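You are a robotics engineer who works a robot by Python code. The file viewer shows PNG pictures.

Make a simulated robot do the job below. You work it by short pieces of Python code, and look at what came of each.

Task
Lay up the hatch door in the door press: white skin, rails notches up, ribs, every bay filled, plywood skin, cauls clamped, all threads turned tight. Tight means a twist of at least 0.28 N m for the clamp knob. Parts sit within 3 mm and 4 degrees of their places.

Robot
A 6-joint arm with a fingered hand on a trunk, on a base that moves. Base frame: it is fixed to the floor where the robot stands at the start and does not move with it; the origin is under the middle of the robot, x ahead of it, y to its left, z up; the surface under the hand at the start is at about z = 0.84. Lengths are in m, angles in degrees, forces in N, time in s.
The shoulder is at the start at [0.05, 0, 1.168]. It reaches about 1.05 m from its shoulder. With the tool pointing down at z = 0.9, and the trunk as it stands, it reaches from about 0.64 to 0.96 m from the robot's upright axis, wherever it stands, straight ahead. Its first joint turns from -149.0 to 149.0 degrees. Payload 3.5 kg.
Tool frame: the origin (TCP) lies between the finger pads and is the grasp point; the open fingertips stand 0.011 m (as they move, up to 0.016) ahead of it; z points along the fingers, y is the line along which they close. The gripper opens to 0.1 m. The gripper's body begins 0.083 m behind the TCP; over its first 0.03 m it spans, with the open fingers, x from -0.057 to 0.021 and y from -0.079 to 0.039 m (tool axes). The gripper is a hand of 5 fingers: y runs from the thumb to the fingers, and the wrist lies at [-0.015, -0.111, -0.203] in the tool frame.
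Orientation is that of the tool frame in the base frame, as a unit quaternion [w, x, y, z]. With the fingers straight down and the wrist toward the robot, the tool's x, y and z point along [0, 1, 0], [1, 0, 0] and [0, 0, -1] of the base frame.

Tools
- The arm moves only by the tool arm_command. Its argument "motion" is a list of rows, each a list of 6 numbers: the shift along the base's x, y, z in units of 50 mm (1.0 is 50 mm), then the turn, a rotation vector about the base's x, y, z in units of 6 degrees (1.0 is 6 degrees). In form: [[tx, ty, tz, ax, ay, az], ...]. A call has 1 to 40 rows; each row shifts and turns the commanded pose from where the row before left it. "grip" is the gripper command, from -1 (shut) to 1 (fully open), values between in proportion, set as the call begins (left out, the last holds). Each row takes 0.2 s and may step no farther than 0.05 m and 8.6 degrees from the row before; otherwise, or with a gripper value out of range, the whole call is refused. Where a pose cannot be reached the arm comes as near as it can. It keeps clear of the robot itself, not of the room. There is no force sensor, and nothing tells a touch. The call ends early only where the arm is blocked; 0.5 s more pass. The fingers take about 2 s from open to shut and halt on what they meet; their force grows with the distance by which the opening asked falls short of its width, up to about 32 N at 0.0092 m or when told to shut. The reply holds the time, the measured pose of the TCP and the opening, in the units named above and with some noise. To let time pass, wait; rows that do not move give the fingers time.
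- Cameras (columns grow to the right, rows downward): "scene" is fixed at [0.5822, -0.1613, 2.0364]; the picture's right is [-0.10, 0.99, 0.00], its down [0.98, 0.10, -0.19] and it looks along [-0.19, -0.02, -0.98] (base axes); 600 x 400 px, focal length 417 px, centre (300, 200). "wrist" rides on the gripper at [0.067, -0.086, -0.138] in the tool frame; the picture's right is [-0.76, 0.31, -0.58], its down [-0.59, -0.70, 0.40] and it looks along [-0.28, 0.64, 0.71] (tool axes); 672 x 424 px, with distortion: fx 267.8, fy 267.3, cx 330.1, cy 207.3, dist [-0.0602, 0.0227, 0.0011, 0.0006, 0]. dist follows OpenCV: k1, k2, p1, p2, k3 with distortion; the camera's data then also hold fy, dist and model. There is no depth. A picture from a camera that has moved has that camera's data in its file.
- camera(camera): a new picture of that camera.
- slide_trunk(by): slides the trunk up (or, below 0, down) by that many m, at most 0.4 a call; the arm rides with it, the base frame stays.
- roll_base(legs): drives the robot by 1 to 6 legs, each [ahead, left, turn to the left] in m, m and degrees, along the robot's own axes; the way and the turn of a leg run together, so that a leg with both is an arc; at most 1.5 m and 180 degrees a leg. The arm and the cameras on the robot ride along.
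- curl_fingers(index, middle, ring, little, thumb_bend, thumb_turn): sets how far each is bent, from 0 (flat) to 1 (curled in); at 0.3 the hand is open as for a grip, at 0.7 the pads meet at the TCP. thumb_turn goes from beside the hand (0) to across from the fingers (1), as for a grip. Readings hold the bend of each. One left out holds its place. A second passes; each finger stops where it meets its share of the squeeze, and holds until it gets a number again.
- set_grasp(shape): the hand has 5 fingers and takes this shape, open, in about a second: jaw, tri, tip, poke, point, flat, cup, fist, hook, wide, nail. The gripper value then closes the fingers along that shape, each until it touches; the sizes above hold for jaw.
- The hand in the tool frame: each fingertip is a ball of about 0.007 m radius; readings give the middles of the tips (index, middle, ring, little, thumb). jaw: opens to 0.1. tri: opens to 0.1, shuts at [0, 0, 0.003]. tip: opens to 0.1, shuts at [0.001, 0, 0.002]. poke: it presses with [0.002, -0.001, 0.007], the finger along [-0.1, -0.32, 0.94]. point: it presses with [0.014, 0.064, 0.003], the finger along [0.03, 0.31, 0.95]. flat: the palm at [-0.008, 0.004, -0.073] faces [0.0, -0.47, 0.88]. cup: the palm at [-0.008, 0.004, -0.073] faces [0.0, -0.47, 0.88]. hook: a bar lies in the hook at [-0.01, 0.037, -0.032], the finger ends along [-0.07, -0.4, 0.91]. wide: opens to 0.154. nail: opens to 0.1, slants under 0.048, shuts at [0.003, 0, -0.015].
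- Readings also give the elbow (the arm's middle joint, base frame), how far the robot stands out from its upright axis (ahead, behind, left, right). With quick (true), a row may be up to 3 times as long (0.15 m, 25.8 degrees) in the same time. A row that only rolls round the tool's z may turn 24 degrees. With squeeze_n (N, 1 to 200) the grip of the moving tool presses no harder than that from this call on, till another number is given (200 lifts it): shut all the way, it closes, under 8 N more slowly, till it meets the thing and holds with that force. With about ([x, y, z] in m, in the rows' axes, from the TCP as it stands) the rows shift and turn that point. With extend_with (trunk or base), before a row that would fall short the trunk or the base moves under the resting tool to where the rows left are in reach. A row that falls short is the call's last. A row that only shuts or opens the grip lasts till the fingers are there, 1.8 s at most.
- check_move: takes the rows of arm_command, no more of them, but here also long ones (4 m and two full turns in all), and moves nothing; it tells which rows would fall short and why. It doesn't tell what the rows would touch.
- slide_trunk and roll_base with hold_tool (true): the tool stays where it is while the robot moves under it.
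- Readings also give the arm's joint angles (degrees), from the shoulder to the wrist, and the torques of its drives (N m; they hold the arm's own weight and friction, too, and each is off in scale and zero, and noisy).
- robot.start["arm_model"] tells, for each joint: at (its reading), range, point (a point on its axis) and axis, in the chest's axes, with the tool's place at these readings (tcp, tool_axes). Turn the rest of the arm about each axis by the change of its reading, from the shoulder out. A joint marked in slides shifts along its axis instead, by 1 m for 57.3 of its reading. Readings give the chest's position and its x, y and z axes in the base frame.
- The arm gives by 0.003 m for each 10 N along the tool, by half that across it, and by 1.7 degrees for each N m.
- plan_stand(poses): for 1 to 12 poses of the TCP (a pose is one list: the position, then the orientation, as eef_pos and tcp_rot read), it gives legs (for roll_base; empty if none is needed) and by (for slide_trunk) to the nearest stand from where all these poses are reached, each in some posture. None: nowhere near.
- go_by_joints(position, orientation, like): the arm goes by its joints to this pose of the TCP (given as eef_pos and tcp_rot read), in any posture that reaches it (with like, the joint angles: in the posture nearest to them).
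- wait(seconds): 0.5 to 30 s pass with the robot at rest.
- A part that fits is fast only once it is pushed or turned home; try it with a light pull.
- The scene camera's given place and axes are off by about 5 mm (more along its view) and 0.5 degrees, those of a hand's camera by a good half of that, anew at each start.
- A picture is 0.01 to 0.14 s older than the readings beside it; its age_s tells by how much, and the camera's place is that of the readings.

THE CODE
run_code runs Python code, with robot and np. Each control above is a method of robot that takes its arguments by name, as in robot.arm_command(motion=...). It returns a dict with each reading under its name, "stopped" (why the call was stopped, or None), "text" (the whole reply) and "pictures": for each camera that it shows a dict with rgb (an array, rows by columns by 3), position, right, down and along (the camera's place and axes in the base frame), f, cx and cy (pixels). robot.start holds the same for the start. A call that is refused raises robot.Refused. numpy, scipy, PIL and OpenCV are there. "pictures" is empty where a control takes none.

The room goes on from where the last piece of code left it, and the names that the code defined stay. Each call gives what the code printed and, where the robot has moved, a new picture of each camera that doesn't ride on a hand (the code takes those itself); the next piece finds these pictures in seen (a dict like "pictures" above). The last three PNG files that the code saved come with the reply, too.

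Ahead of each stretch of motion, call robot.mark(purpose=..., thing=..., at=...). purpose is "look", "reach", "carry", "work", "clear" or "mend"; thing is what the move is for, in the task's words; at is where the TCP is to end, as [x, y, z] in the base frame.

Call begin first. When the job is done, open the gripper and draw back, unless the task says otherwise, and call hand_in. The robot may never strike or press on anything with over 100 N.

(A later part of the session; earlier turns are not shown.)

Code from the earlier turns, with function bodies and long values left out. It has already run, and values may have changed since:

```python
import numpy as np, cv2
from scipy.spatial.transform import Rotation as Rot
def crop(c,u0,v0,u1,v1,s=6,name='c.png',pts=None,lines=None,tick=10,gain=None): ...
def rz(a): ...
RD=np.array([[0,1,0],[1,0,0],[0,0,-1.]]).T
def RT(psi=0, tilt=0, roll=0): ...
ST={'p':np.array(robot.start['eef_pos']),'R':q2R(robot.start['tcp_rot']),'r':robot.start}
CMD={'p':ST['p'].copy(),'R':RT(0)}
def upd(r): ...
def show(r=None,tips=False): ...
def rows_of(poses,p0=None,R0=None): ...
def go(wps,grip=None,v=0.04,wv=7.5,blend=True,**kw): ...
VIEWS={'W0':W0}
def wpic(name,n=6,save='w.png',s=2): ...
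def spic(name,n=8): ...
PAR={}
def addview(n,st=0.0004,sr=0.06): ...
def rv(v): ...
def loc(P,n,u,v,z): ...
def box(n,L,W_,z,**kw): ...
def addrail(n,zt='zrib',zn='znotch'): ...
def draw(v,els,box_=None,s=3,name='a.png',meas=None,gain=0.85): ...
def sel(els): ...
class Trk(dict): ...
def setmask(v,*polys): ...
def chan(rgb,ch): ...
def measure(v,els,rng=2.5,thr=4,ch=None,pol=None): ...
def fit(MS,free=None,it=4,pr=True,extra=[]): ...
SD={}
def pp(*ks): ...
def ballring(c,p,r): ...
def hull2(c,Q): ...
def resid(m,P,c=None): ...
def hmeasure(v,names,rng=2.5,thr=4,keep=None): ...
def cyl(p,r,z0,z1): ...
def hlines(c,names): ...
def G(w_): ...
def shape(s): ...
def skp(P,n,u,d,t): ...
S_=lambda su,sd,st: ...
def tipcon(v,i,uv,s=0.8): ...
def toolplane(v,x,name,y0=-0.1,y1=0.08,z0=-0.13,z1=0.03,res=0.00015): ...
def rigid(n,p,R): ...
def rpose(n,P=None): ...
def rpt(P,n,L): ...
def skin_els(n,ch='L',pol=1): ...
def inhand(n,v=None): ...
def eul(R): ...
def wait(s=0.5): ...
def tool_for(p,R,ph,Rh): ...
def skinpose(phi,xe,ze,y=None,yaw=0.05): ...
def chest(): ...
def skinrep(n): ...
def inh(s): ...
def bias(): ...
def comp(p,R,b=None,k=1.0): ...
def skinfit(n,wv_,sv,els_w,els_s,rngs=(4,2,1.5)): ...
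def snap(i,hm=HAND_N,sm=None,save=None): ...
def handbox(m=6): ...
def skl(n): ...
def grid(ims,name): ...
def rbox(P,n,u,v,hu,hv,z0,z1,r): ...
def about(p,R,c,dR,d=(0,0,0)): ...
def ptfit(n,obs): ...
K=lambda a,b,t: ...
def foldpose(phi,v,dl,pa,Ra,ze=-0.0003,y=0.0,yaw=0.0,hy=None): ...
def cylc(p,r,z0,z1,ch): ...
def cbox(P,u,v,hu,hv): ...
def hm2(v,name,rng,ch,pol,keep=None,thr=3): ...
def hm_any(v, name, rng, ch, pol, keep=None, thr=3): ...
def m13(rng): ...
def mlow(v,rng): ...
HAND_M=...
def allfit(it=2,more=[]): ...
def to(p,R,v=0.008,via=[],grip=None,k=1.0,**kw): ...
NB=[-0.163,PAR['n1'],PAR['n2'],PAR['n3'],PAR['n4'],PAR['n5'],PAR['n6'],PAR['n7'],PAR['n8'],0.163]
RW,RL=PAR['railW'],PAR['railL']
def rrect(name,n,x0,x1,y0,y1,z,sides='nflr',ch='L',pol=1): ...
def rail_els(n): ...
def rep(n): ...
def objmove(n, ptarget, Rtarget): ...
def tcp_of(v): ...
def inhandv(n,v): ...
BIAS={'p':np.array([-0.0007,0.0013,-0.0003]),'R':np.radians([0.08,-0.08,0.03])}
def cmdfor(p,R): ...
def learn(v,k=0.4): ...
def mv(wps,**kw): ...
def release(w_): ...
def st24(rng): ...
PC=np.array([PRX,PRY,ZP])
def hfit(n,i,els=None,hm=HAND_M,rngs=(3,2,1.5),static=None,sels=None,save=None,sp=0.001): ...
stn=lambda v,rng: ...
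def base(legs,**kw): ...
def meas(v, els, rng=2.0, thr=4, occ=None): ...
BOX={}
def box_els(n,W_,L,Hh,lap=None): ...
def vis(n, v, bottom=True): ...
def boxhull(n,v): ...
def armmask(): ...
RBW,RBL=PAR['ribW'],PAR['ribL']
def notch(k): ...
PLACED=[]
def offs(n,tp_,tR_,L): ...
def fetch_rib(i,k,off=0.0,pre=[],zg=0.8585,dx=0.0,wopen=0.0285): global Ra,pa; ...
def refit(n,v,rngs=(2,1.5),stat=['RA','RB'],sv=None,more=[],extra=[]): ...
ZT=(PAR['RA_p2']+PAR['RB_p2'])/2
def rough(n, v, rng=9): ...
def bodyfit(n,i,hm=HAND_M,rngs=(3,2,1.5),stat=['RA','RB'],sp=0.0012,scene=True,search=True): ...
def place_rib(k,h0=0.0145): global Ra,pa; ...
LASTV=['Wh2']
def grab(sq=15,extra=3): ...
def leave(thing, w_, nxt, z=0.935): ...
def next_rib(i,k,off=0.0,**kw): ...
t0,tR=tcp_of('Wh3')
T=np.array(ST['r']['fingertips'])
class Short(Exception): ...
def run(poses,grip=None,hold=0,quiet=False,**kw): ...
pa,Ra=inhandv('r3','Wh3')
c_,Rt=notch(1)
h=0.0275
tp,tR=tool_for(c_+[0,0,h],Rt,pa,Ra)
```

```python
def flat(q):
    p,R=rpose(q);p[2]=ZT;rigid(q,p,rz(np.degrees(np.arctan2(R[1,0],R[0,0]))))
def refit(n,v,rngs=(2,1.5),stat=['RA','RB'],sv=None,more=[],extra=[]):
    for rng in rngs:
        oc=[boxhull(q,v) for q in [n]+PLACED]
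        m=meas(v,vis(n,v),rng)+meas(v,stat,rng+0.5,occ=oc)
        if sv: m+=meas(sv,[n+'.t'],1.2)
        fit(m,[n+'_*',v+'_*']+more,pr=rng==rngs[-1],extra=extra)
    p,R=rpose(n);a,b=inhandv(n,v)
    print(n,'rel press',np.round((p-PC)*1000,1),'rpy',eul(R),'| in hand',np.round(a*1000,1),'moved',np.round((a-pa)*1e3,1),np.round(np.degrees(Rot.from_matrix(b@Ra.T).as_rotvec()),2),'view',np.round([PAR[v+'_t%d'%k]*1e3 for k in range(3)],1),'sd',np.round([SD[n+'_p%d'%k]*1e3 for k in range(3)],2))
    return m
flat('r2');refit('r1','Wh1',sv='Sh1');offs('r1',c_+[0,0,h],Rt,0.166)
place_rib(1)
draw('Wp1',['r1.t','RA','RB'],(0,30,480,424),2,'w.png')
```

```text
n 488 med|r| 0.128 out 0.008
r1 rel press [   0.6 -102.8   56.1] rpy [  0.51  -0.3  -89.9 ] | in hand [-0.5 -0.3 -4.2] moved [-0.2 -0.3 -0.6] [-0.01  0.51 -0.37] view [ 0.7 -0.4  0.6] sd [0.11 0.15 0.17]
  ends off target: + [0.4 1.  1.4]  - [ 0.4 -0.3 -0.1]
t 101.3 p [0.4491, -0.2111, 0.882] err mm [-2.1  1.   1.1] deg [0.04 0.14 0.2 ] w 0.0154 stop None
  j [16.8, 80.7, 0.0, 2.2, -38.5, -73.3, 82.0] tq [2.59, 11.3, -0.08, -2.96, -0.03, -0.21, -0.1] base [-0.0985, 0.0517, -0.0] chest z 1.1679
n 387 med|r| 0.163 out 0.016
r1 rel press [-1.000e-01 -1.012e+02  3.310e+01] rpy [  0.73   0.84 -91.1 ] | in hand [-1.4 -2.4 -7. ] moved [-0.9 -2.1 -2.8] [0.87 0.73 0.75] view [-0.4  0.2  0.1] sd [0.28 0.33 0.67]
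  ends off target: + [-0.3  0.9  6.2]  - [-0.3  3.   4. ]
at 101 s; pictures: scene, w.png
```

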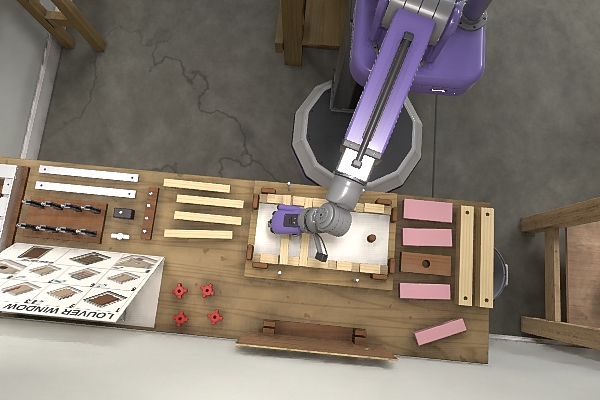

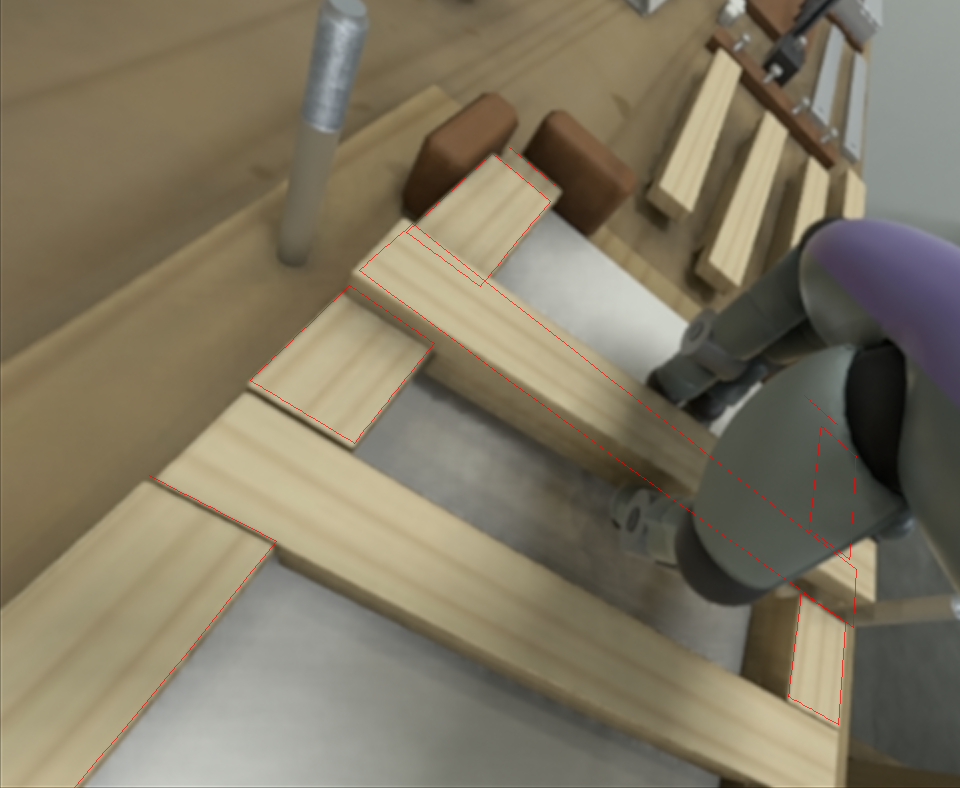

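```python
import inspect
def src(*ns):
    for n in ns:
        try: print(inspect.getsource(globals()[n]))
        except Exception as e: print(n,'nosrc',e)
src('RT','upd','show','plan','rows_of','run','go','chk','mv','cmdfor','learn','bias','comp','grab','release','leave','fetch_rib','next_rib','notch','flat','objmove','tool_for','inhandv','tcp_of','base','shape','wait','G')
```

```text
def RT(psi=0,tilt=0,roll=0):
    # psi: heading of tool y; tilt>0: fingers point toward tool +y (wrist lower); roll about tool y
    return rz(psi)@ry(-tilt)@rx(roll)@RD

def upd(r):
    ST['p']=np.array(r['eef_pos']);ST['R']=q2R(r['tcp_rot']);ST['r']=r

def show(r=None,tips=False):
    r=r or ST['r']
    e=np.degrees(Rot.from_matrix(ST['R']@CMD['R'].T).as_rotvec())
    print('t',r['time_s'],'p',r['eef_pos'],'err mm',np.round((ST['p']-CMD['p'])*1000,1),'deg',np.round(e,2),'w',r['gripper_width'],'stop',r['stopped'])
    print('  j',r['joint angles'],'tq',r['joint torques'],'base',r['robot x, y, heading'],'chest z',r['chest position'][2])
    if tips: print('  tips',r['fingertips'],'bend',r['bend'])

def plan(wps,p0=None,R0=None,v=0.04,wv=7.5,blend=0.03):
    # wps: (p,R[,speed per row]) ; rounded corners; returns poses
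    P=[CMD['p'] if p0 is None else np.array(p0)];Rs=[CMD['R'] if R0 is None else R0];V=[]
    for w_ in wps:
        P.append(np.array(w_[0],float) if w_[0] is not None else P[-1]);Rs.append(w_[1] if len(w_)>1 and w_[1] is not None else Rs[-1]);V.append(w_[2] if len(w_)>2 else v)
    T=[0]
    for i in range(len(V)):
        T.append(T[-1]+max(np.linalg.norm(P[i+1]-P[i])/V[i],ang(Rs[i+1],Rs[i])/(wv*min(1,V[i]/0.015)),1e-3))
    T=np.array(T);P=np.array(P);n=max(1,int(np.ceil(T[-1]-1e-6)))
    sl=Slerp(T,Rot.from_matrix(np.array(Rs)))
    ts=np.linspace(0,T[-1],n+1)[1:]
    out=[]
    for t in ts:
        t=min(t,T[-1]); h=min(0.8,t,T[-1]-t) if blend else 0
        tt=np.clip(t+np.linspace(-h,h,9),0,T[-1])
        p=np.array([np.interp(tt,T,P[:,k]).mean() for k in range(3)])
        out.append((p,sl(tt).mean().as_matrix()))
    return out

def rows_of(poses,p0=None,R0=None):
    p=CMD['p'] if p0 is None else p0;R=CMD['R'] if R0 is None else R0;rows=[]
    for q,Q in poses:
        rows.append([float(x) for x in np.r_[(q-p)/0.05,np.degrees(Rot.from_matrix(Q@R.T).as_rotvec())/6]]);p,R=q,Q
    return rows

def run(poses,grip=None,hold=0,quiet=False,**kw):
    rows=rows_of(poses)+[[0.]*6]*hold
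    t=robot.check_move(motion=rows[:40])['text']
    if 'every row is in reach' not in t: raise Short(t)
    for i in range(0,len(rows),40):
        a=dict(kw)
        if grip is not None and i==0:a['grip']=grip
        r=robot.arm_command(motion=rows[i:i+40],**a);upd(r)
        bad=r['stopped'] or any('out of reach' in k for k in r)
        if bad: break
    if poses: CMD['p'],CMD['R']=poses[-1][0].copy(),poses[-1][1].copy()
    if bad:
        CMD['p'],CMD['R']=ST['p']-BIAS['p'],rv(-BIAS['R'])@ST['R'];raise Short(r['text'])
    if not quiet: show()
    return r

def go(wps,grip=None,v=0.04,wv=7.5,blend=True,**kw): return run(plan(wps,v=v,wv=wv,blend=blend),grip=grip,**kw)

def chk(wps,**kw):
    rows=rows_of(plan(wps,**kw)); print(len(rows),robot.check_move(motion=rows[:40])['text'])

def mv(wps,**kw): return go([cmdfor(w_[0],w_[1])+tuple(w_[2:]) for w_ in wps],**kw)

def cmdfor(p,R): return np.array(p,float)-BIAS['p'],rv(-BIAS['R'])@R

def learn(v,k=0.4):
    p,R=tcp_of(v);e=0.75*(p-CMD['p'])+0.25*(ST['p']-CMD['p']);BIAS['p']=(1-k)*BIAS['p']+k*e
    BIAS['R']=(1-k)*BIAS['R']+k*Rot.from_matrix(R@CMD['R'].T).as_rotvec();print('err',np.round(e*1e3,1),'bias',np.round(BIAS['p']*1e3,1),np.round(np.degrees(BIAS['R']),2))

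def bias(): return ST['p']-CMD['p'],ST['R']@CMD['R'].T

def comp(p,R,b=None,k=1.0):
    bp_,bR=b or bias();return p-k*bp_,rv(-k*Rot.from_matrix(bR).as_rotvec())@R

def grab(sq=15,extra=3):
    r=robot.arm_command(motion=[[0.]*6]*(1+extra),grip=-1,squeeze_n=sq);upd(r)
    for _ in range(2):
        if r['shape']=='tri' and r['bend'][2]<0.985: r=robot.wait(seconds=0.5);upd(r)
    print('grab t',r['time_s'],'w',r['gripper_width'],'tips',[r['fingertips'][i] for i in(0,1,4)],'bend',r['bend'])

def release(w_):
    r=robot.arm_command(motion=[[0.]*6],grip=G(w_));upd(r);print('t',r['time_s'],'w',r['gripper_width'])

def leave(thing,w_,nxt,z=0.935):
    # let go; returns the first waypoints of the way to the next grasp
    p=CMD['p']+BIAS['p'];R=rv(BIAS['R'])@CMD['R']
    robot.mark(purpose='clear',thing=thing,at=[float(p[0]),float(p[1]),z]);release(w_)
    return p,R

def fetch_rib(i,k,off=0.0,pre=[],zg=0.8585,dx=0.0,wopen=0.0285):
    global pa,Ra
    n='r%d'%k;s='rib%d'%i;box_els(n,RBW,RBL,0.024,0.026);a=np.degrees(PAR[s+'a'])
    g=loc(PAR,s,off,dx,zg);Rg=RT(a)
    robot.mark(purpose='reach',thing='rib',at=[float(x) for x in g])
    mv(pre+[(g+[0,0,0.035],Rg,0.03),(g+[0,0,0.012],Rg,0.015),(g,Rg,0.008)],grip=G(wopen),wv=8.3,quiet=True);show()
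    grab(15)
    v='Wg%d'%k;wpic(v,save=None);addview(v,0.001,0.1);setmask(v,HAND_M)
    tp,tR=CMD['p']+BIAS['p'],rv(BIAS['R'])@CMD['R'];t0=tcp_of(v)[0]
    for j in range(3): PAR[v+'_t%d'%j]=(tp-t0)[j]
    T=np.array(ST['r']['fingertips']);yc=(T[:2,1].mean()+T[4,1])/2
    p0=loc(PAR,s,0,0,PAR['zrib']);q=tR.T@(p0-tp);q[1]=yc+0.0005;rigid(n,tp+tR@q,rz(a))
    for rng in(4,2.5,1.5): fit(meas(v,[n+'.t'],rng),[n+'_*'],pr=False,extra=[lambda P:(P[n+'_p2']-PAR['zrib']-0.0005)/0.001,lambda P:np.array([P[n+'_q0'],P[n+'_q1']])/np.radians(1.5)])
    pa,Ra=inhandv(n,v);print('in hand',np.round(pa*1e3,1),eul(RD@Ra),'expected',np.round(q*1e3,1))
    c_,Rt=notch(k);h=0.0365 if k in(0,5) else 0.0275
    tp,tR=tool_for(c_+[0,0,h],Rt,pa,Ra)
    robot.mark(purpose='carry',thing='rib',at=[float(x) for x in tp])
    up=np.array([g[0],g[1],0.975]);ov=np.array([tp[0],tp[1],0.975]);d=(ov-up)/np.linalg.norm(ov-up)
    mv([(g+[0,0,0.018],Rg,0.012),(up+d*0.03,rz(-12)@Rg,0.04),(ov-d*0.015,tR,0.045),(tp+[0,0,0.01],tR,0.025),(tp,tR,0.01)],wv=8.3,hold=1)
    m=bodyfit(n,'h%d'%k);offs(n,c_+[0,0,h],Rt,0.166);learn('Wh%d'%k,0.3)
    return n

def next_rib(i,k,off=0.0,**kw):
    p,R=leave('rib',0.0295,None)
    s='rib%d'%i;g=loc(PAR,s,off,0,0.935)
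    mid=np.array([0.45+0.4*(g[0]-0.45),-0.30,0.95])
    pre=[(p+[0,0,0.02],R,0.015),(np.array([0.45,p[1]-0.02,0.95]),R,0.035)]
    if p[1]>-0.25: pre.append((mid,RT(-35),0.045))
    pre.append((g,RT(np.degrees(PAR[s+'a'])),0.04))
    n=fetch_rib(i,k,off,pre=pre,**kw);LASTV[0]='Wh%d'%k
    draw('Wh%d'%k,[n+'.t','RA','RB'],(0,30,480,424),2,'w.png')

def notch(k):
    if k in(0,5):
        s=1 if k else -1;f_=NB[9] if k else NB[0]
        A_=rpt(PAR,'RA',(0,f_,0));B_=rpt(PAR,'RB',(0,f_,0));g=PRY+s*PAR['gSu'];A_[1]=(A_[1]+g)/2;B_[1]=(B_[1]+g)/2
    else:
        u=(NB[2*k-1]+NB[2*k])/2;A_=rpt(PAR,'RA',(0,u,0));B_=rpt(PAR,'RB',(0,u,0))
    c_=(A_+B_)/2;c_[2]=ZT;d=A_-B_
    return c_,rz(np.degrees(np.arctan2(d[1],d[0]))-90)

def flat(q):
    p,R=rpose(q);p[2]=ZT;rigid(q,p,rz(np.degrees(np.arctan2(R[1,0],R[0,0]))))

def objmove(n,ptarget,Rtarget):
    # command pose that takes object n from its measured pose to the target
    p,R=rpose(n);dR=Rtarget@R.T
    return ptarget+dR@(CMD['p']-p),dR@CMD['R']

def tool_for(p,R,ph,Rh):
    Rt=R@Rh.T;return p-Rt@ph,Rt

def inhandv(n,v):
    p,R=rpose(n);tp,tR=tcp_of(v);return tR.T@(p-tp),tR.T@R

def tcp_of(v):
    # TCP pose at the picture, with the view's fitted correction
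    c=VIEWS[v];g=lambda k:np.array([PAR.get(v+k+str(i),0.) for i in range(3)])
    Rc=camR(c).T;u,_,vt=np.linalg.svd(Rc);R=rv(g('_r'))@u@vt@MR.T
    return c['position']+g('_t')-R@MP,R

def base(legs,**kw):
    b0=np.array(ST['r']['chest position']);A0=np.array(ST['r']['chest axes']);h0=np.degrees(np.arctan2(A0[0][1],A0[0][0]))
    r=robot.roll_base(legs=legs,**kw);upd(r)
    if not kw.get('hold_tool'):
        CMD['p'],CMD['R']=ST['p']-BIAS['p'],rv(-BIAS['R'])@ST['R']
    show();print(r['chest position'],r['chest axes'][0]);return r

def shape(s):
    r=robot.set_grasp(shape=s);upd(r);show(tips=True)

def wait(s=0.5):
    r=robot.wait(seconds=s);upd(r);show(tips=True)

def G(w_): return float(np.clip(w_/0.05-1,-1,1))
at 101 s; pictures: none, as the robot has not moved
```

```python
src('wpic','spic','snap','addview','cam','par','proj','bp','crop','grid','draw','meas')
print(NB,RBW,RBL,RW,RL,pa,eul(RD@Ra),CMD['p'],eul(CMD['R']@RD.T),BIAS)
wpic('Wq1',save='w.png');spic('Sq1');
addview('Wq1',0.0012,0.1)
crop(VIEWS['Sq1'],200,140,360,300,s=6,name='s.png')
```

```text
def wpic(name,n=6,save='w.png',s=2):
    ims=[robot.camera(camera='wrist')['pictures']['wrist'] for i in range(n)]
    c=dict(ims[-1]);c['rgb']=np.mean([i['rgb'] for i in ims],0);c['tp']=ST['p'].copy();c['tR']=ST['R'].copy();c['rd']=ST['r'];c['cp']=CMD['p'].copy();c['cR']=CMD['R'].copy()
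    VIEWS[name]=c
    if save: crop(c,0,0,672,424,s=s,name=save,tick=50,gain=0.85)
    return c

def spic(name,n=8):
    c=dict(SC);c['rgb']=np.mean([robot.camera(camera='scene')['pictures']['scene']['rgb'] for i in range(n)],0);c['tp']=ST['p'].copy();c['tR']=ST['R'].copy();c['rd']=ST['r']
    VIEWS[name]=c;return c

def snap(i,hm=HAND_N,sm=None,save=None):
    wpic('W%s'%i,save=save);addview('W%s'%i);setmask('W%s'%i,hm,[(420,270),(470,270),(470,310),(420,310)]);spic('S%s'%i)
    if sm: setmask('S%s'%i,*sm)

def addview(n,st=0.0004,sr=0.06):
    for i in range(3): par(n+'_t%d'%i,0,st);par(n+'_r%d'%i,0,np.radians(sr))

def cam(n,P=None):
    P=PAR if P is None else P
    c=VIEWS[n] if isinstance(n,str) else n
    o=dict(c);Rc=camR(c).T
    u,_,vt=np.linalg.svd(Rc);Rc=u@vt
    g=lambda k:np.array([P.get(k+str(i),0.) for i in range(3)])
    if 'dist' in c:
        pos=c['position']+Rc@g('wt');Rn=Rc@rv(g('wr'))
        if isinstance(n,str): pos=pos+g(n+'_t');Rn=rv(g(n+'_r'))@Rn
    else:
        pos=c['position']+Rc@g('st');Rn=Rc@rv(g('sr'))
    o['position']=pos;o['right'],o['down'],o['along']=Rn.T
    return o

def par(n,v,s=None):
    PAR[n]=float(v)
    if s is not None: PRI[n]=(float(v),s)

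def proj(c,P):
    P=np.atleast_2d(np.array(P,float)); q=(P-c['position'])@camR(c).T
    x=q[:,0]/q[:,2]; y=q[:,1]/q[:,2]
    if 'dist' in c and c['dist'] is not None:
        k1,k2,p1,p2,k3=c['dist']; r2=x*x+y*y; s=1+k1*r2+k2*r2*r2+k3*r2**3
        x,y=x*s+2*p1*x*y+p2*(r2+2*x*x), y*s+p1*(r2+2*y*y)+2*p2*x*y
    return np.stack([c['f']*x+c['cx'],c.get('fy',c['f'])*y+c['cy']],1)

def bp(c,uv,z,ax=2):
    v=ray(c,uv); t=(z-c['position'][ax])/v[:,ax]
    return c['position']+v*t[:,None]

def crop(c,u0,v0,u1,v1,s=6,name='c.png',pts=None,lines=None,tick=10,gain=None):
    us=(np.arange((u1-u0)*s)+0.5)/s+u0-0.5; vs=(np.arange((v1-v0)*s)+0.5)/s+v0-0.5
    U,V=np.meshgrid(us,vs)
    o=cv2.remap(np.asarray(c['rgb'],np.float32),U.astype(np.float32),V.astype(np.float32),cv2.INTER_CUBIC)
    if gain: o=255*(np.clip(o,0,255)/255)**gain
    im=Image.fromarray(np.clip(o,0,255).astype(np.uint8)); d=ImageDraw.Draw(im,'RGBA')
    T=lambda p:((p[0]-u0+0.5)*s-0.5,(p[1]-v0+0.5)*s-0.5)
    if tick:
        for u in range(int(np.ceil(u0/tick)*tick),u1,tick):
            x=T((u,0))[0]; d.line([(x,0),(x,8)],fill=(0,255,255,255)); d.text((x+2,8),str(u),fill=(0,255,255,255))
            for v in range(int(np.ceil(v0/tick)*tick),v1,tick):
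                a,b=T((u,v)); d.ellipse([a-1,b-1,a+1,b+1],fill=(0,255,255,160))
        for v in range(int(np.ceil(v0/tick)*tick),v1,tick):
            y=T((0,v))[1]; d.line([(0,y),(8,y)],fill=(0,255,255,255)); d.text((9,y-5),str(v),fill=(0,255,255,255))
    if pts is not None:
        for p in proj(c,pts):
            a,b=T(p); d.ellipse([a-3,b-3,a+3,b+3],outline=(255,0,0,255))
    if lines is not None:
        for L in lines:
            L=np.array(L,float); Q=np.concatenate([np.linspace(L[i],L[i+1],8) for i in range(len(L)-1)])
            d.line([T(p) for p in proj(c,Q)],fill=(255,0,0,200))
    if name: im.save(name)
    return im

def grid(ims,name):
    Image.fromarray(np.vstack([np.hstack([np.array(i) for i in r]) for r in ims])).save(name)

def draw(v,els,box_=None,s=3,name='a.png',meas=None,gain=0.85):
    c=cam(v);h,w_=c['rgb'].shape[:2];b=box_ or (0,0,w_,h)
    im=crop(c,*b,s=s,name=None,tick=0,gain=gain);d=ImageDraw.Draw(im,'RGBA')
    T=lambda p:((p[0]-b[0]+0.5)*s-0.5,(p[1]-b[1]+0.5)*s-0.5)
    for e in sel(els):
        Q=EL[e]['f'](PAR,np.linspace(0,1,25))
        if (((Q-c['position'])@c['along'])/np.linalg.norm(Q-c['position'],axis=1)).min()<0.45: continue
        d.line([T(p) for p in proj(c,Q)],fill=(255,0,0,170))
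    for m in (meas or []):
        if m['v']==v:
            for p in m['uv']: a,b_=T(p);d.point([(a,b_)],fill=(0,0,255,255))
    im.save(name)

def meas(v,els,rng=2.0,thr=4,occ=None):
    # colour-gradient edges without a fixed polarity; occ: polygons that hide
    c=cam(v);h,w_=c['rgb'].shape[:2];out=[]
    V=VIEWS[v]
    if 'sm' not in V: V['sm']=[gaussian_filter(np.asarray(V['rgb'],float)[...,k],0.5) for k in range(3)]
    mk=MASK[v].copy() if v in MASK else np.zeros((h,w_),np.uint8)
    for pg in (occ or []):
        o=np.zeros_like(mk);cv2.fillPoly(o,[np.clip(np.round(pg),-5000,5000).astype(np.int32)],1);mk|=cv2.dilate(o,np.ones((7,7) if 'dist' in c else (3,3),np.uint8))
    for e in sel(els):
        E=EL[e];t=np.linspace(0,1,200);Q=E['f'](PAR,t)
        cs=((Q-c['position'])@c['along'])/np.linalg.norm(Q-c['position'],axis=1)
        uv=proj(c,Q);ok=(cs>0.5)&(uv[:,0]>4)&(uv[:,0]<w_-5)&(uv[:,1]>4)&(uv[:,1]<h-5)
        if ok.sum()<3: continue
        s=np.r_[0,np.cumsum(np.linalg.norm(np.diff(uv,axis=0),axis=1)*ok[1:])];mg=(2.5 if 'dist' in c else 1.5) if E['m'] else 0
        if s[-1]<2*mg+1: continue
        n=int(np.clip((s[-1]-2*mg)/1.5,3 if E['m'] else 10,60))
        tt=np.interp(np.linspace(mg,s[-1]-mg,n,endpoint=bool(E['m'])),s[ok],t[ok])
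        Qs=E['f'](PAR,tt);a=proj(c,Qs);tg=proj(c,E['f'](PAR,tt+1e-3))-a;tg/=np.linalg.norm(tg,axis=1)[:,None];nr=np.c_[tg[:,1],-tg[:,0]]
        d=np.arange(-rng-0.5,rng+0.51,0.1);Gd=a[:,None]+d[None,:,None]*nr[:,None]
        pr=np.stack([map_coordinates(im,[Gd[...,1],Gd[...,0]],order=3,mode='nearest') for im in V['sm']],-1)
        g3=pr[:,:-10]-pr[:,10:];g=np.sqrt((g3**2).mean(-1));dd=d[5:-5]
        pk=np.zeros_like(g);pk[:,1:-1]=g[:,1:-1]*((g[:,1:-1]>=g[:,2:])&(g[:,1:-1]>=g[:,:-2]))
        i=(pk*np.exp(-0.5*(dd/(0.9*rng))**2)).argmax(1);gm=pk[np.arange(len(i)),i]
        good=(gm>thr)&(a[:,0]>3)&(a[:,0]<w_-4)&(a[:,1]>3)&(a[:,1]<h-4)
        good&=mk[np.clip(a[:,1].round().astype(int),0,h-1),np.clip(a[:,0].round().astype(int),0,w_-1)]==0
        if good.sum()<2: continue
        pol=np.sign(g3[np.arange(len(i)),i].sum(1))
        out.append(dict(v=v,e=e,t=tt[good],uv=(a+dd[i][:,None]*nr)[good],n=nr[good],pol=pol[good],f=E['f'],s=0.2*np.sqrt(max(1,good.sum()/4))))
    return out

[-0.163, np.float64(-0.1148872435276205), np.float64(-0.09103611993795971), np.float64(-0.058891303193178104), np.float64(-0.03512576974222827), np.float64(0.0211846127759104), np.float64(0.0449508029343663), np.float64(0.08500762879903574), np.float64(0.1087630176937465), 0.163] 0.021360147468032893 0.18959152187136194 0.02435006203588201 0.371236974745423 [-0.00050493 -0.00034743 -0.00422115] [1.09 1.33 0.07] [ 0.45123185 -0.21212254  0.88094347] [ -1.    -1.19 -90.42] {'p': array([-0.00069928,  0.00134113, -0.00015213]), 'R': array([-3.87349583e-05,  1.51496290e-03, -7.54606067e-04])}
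at 101 s; pictures: w.png, s.png
```

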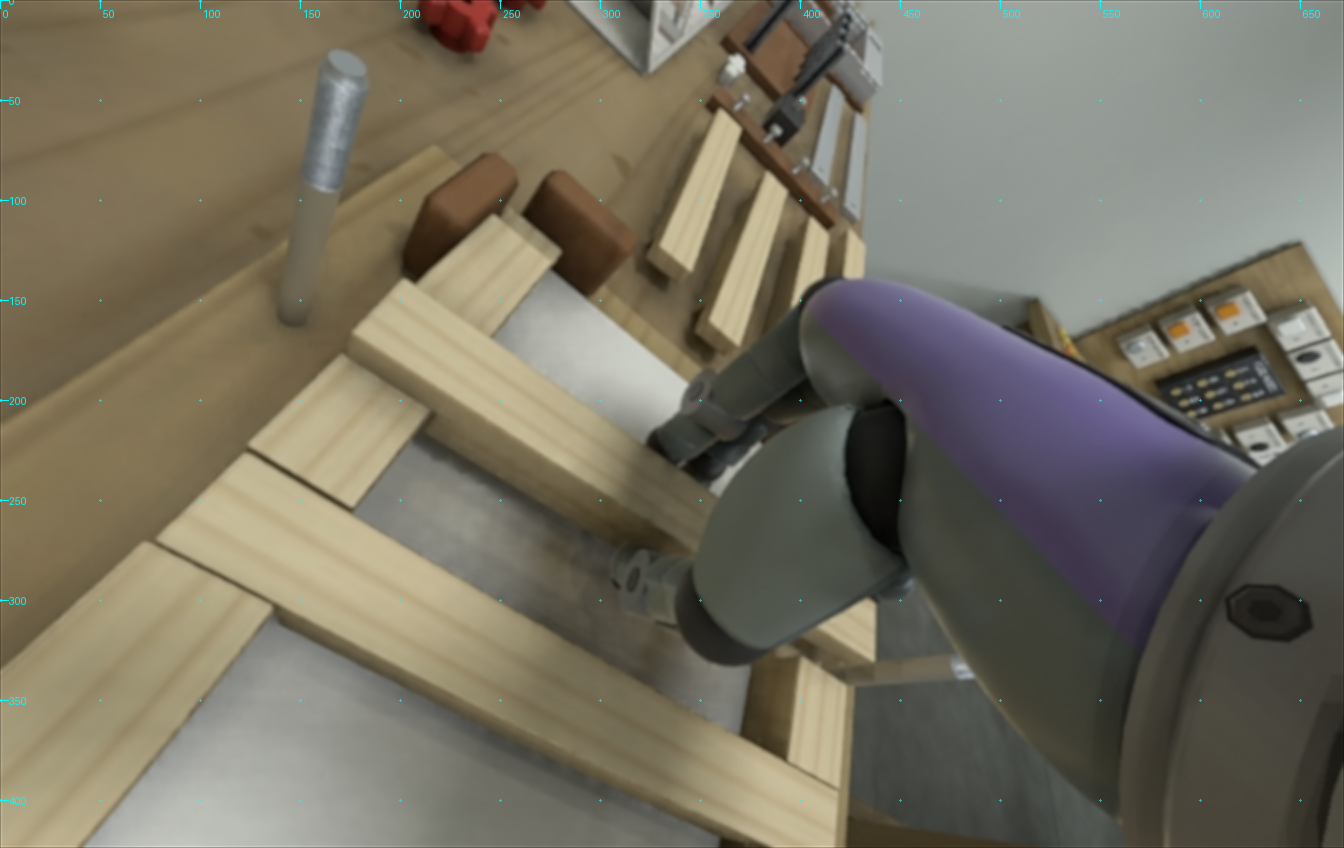

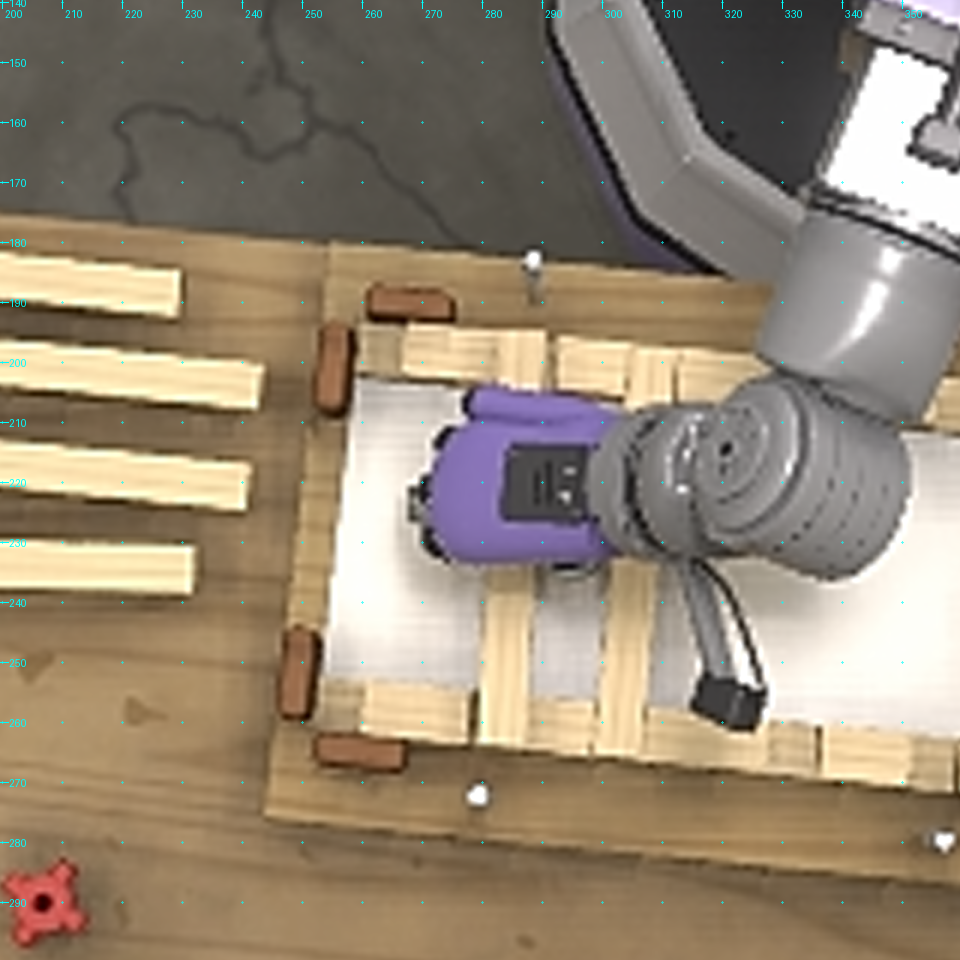

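```python
v='Wq1';n='r1'
setmask(v,HAND_M,[(420,270),(470,270),(470,310),(420,310)]);setmask('Sq1',*armmask())
grid([[crop(VIEWS[v],150,120,250,220,s=7,name=None,gain=0.85),crop(VIEWS[v],370,280,470,380,s=7,name=None,gain=0.85)]],'a.png')
grid([[crop(VIEWS['Sq1'],270,185,320,215,s=14,name=None,tick=5),crop(VIEWS['Sq1'],265,240,315,270,s=14,name=None,tick=5)]],'b.png')
print(BOX['r1'],rpose('r1'),rpose('r2'),notch(1))
```

```text
(np.float64(0.021360147468032893), np.float64(0.18959152187136194), 0.024) (array([ 0.45032586, -0.20846245,  0.89046662]), array([[-0.01918812,  0.99973052, -0.0130655 ],
       [-0.99970921, -0.01937533, -0.01435604],
       [-0.01460532,  0.01278623,  0.99981158]])) (array([ 0.45019838, -0.15541619,  0.88537191]), array([[-0.00642811,  0.99997934,  0.        ],
       [-0.99997934, -0.00642811,  0.        ],
       [ 0.        ,  0.        ,  1.        ]])) (array([ 0.45060432, -0.21038608,  0.88537191]), array([[-0.00652512,  0.99997871,  0.        ],
       [-0.99997871, -0.00652512, -0.        ],
       [-0.        ,  0.        ,  1.        ]]))
at 101 s; pictures: a.png, b.png
```

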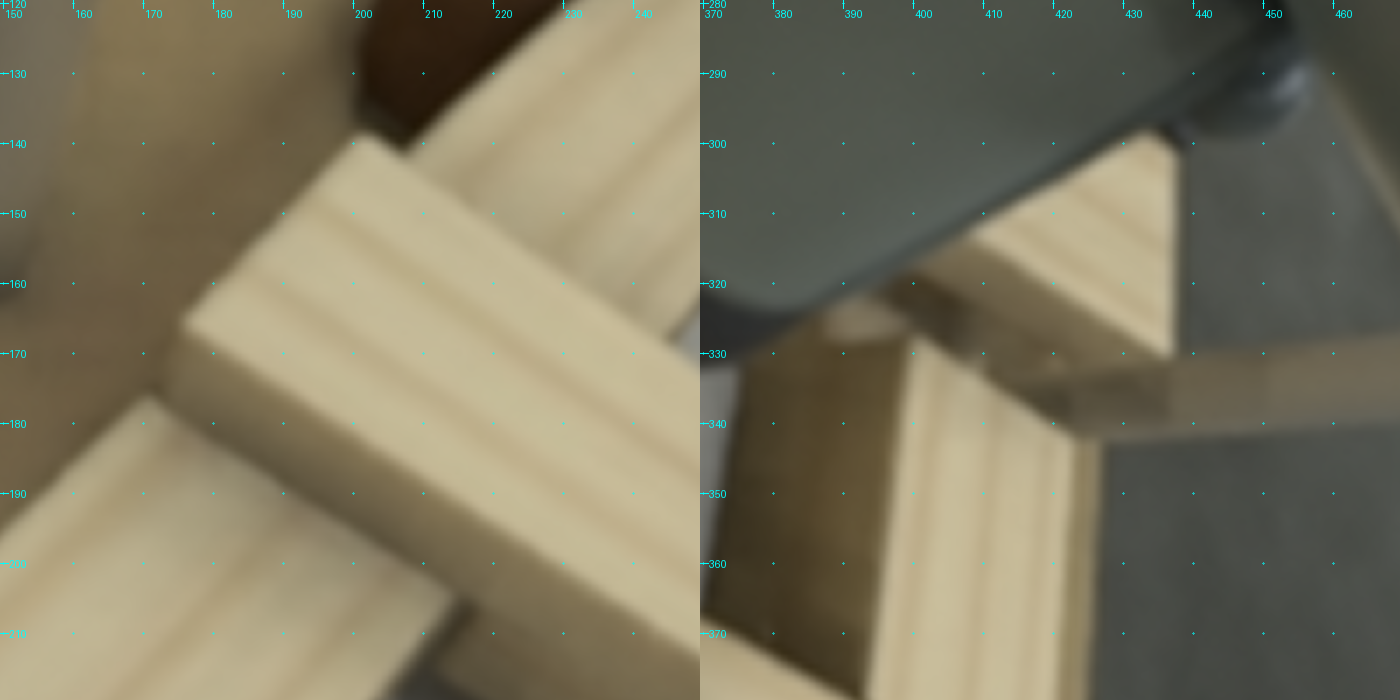

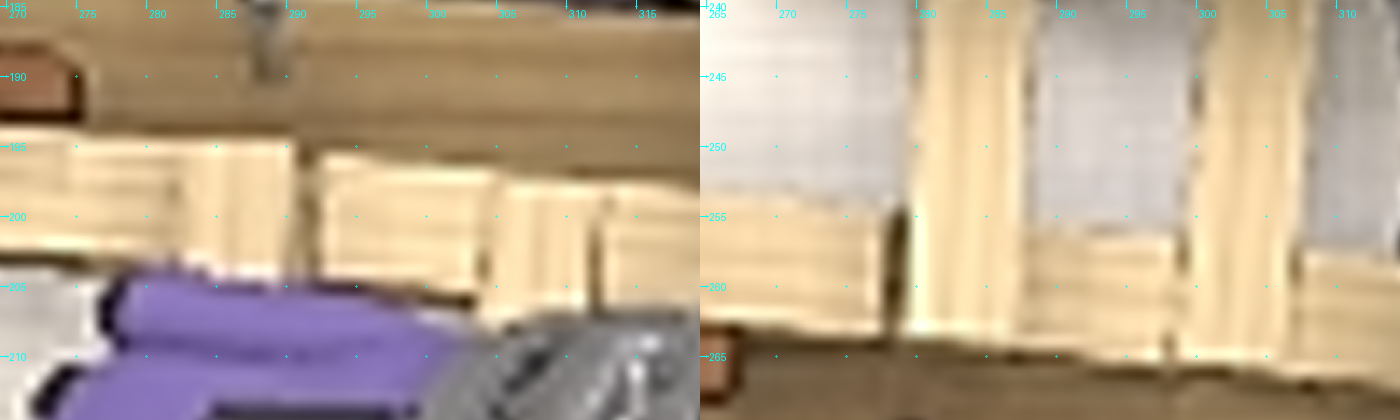

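```python
v='Wq1';n='r1'
# static first
rigid(n,notch(1)[0]+[0,0,0.012],notch(1)[1])
for rng in(4,2.5,1.5):
    oc=[boxhull(q,v) for q in [n]]
    m=meas(v,['RA','RB'],rng,occ=oc+[boxhull('r2',v)])+meas(v,['r2.t'],rng)
    fit(m,[v+'_*'])
print('view',np.round([PAR[v+'_t%d'%k]*1e3 for k in range(3)],1),np.round([np.degrees(PAR[v+'_r%d'%k]) for k in range(3)],2))
a,b=RBW/2,RBL/2
ptfit(n,[(v,(-a,b,0),(175.5,165.5)),(v,(a,b,0),(201,138)),(v,(-a,-b,0),(437.3,331)),(v,(a,-b,0),(437.8,301))])
print(rpose(n)[0]-notch(1)[0],eul(rpose(n)[1]))
m=refit(n,v,(2,1.5),sv='Sq1');offs(n,*notch(1),0.166)
draw(v,['r1.t','r2.t','RA','RB'],(0,30,480,424),3,'w.png',meas=m)
```

```text
n 413 med|r| 0.281 out 0.162
n 394 med|r| 0.186 out 0.074
n 380 med|r| 0.175 out 0.037
view [-0.4  0.1  0.1] [-0.13  0.06 -0.07]
pt res [-0.4 -0.   0.4  0.1  0.1 -0.4 -0.   0.4]
[0.00031151 0.00029579 0.01272567] [  0.1   -0.95 -86.89]
n 503 med|r| 0.134 out 0.006
r1 rel press [   0.6 -103.5   39.8] rpy [ -0.31  -1.34 -87.07] | in hand [ -0.9  -0.1 -13.7] moved [-0.4  0.3 -9.4] [-1.38 -0.12 -3.19] view [-0.3  0.2  0. ] sd [0.09 0.13 0.16]
  ends off target: + [ 0.3  4.3 11.4]  - [ 0.5 -5.2 12.3]
at 101 s; pictures: w.png
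```

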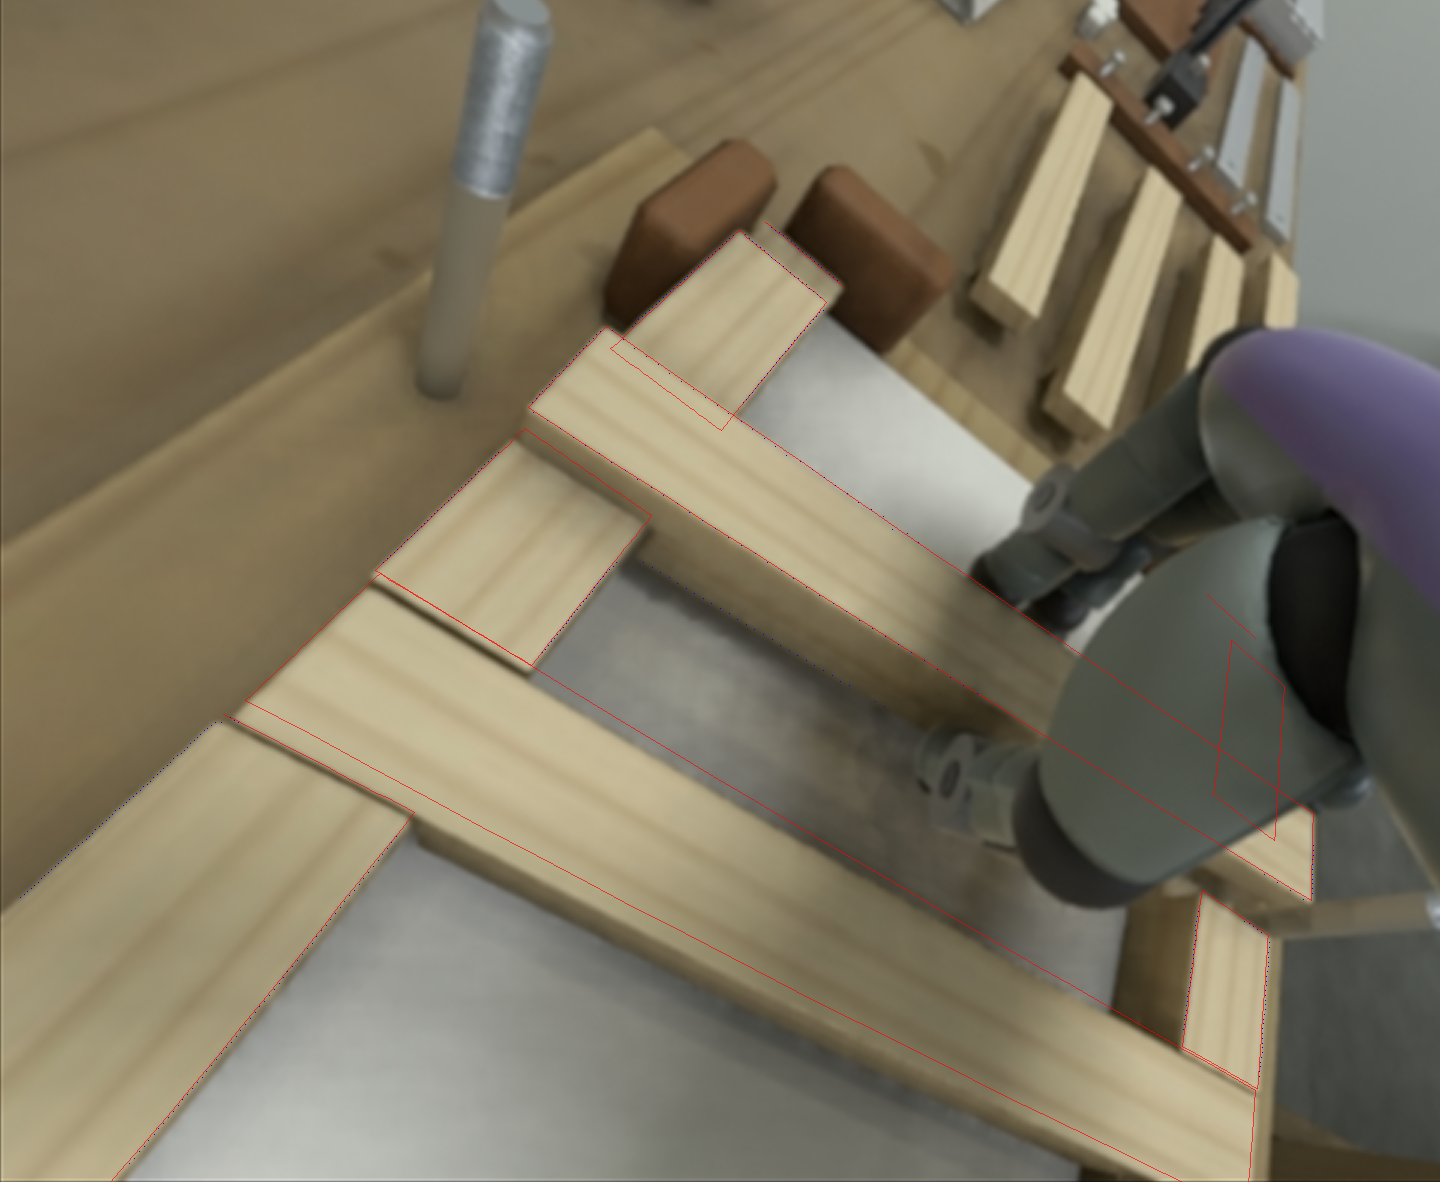

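```python
sv_=(rpose('r1'),pa.copy(),Ra.copy())
m=refit('r2','Wq1',(4,2.5,1.5),stat=[],sv=None) if False else None
n='r1'
tp,tR=tcp_of('Wh1');rigid(n,tp+tR@pa,tR@Ra)
m=refit(n,'Wh1',(2,1.5),sv='Sh1');offs(n,notch(1)[0],notch(1)[1],0.166)
draw('Wh1',['r1.t','r2.t','RA','RB'],(0,30,480,424),3,'w.png',meas=m)
for v in('Wh1','Wp1','Wq1'):
    c=VIEWS[v];print(v,np.round(c['cp']*1e3,1),eul(c['cR']@RD.T),np.round(tcp_of(v)[0]*1e3,1),eul(tcp_of(v)[1]@RD.T),c['rd']['fingertips'],c['rd']['bend'])
rigid(n,*sv_[0])
```

```text
n 488 med|r| 0.126 out 0.008
r1 rel press [   0.6 -102.7   56.1] rpy [  0.51  -0.3  -89.9 ] | in hand [-0.5 -0.4 -4.2] moved [ 0. -0.  0.] [-0.   -0.    0.01] view [ 0.7 -0.4  0.6] sd [0.11 0.15 0.17]
  ends off target: + [ 0.4  1.1 28.9]  - [ 0.4 -0.3 27.4]
Wh1 [ 451.7 -211.8  909.4] [ -0.49  -1.48 -89.95] [ 451.5 -210.5  909.3] [ -0.58  -1.63 -89.95] [[0.0075, 0.015, 0.004], [-0.0091, 0.0154, 0.0038], [-0.0232, -0.0191, -0.0551], [-0.0325, -0.0176, -0.0628], [-0.0013, -0.0171, 0.0032]] [0.64, 0.64, 1.0, 1.0, 0.64, 1.0]
Wp1 [ 451.2 -212.1  880.9] [ -1.    -1.19 -90.42] [ 451.6 -211.1  883.5] [ -1.1   -1.35 -90.4 ] [[0.0079, 0.0144, 0.0041], [-0.0085, 0.0135, 0.0042], [-0.0232, -0.0191, -0.0551], [-0.0325, -0.0176, -0.0628], [-0.0039, -0.016, 0.002]] [0.65, 0.64, 1.0, 1.0, 0.64, 1.0]
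Wq1 [ 451.2 -212.1  880.9] [ -1.    -1.19 -90.42] [ 451.6 -211.2  883.5] [ -1.17  -1.36 -90.34] [[0.0079, 0.0144, 0.0041], [-0.0085, 0.0135, 0.0042], [-0.0232, -0.0191, -0.0551], [-0.0325, -0.0176, -0.0628], [-0.0039, -0.016, 0.002]] [0.65, 0.64, 1.0, 1.0, 0.64, 1.0]
at 101 s; pictures: w.png
```

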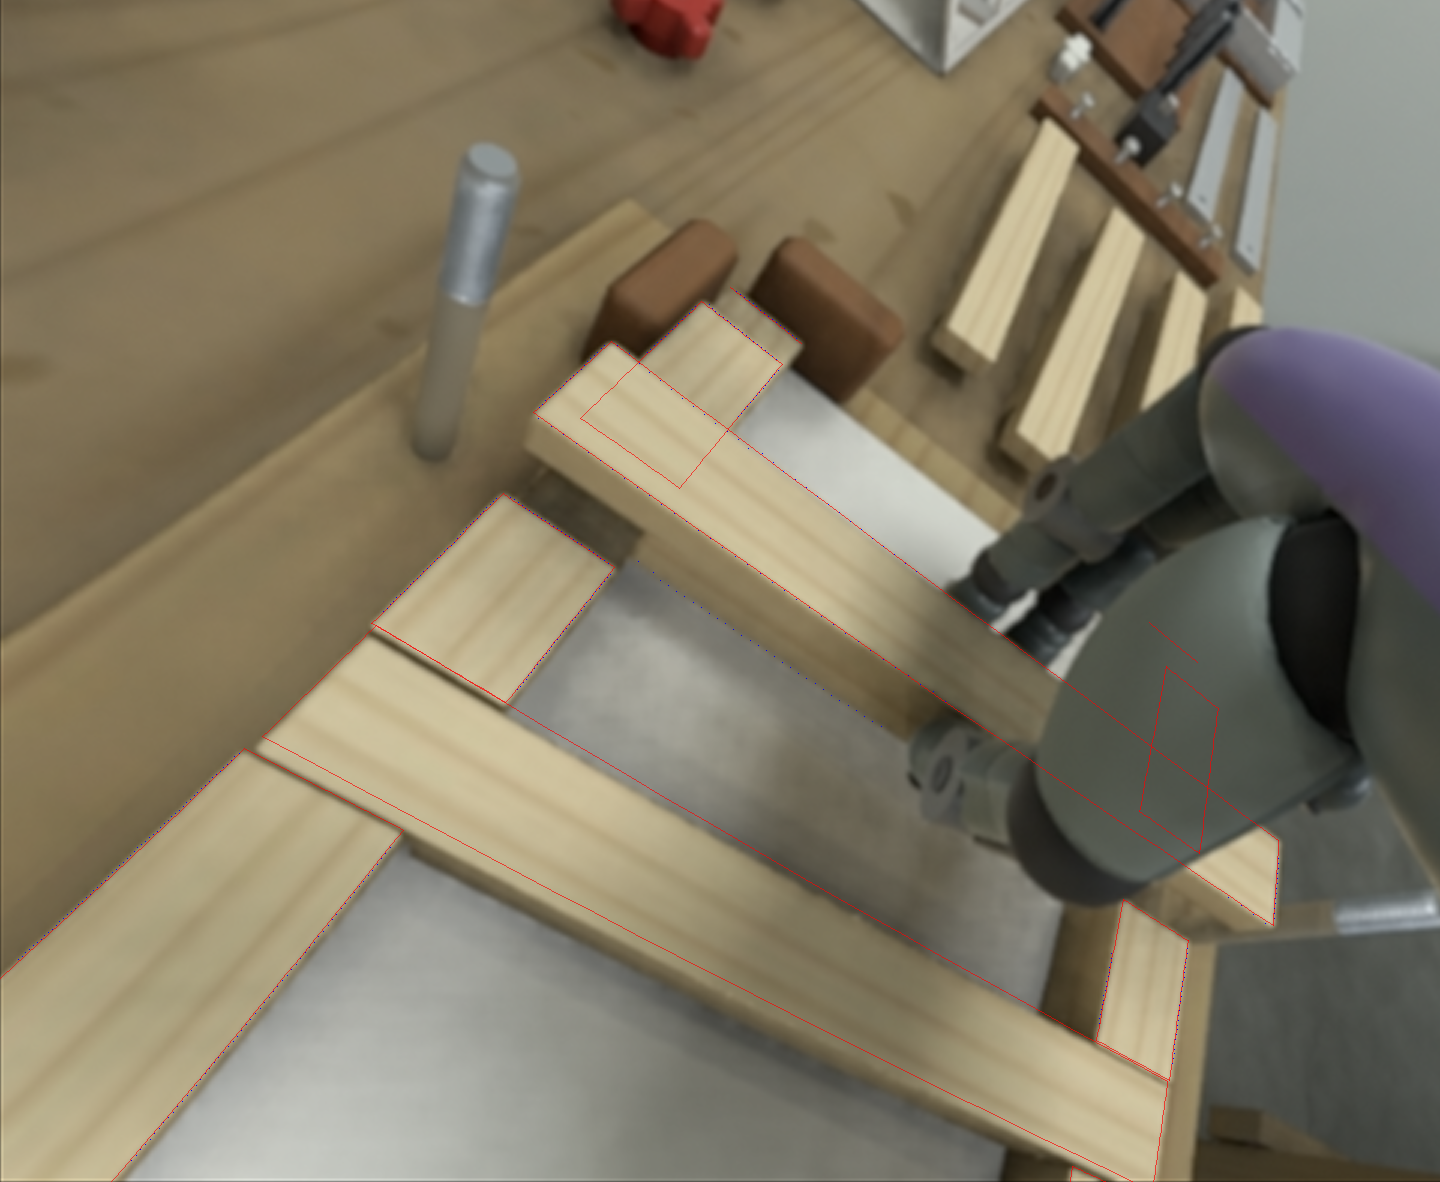

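```python
n='r1';c_,Rt=notch(1)
m=refit(n,'Wq1',(1.5,),sv='Sq1')
pa,Ra=inhandv(n,'Wq1')
tp,tR=tool_for(c_+[0,0,0.0137],Rt,pa,Ra)
print(np.round(tp*1e3,1),eul(tR@RD.T),np.round(cmdfor(tp,tR)[0]*1e3,1),np.round(CMD['p']*1e3,1))
robot.mark(purpose='mend',thing='rib',at=[float(x) for x in tp])
cp,cR=cmdfor(tp,tR);cp[:2]=CMD['p'][:2]+(tp-tcp_of('Wq1')[0])[:2]
go([(CMD['p']+[0,0,0.0035],CMD['R'],0.004),(cp,cR,0.004)],hold=1)
m=bodyfit(n,'q2');offs(n,c_,Rt,0.166)
draw('Wq2',['r1.t','r1.u.n','RA','RB'],(0,30,480,424),3,'w.png',meas=m)
```

```text
n 503 med|r| 0.128 out 0.006
r1 rel press [   0.6 -103.5   39.8] rpy [ -0.32  -1.34 -87.08] | in hand [ -0.9  -0.1 -13.7] moved [-0.4  0.3 -9.4] [-1.38 -0.13 -3.19] view [-0.3  0.2  0. ] sd [0.09 0.13 0.16]
[ 451.3 -210.5  885.4] [-9.300e-01 -1.000e-02 -9.363e+01] [ 452.  -211.9  885.6] [ 451.2 -212.1  880.9]
t 102.3 p [0.4484, -0.2102, 0.8851] err mm [-2.5  1.2 -0.5] deg [-0.01  0.42 -0.08] w 0.015 stop None
  j [16.9, 81.3, 0.0, 2.5, -37.5, -76.0, 83.9] tq [1.84, 16.47, -0.13, -2.77, -0.88, -0.02, -0.02] base [-0.0985, 0.0517, -0.0] chest z 1.1679
slip search (np.int64(37), np.float64(-0.004))
n 413 med|r| 0.173 out 0.051
r1 rel press [  -0.3 -103.6   46. ] rpy [ -0.25   0.67 -90.12] | in hand [ -0.5   0.4 -17.3] moved [ 0.4  0.5 -3.7] [ 0.82  0.01 -0.29] view [ 0.4 -0.3 -0. ] sd [0.12 0.25 0.44]
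  ends off target: + [-0.5 -0.1 17.7]  - [-0.5 -0.9 18.4]
at 102 s; pictures: scene, w.png
```

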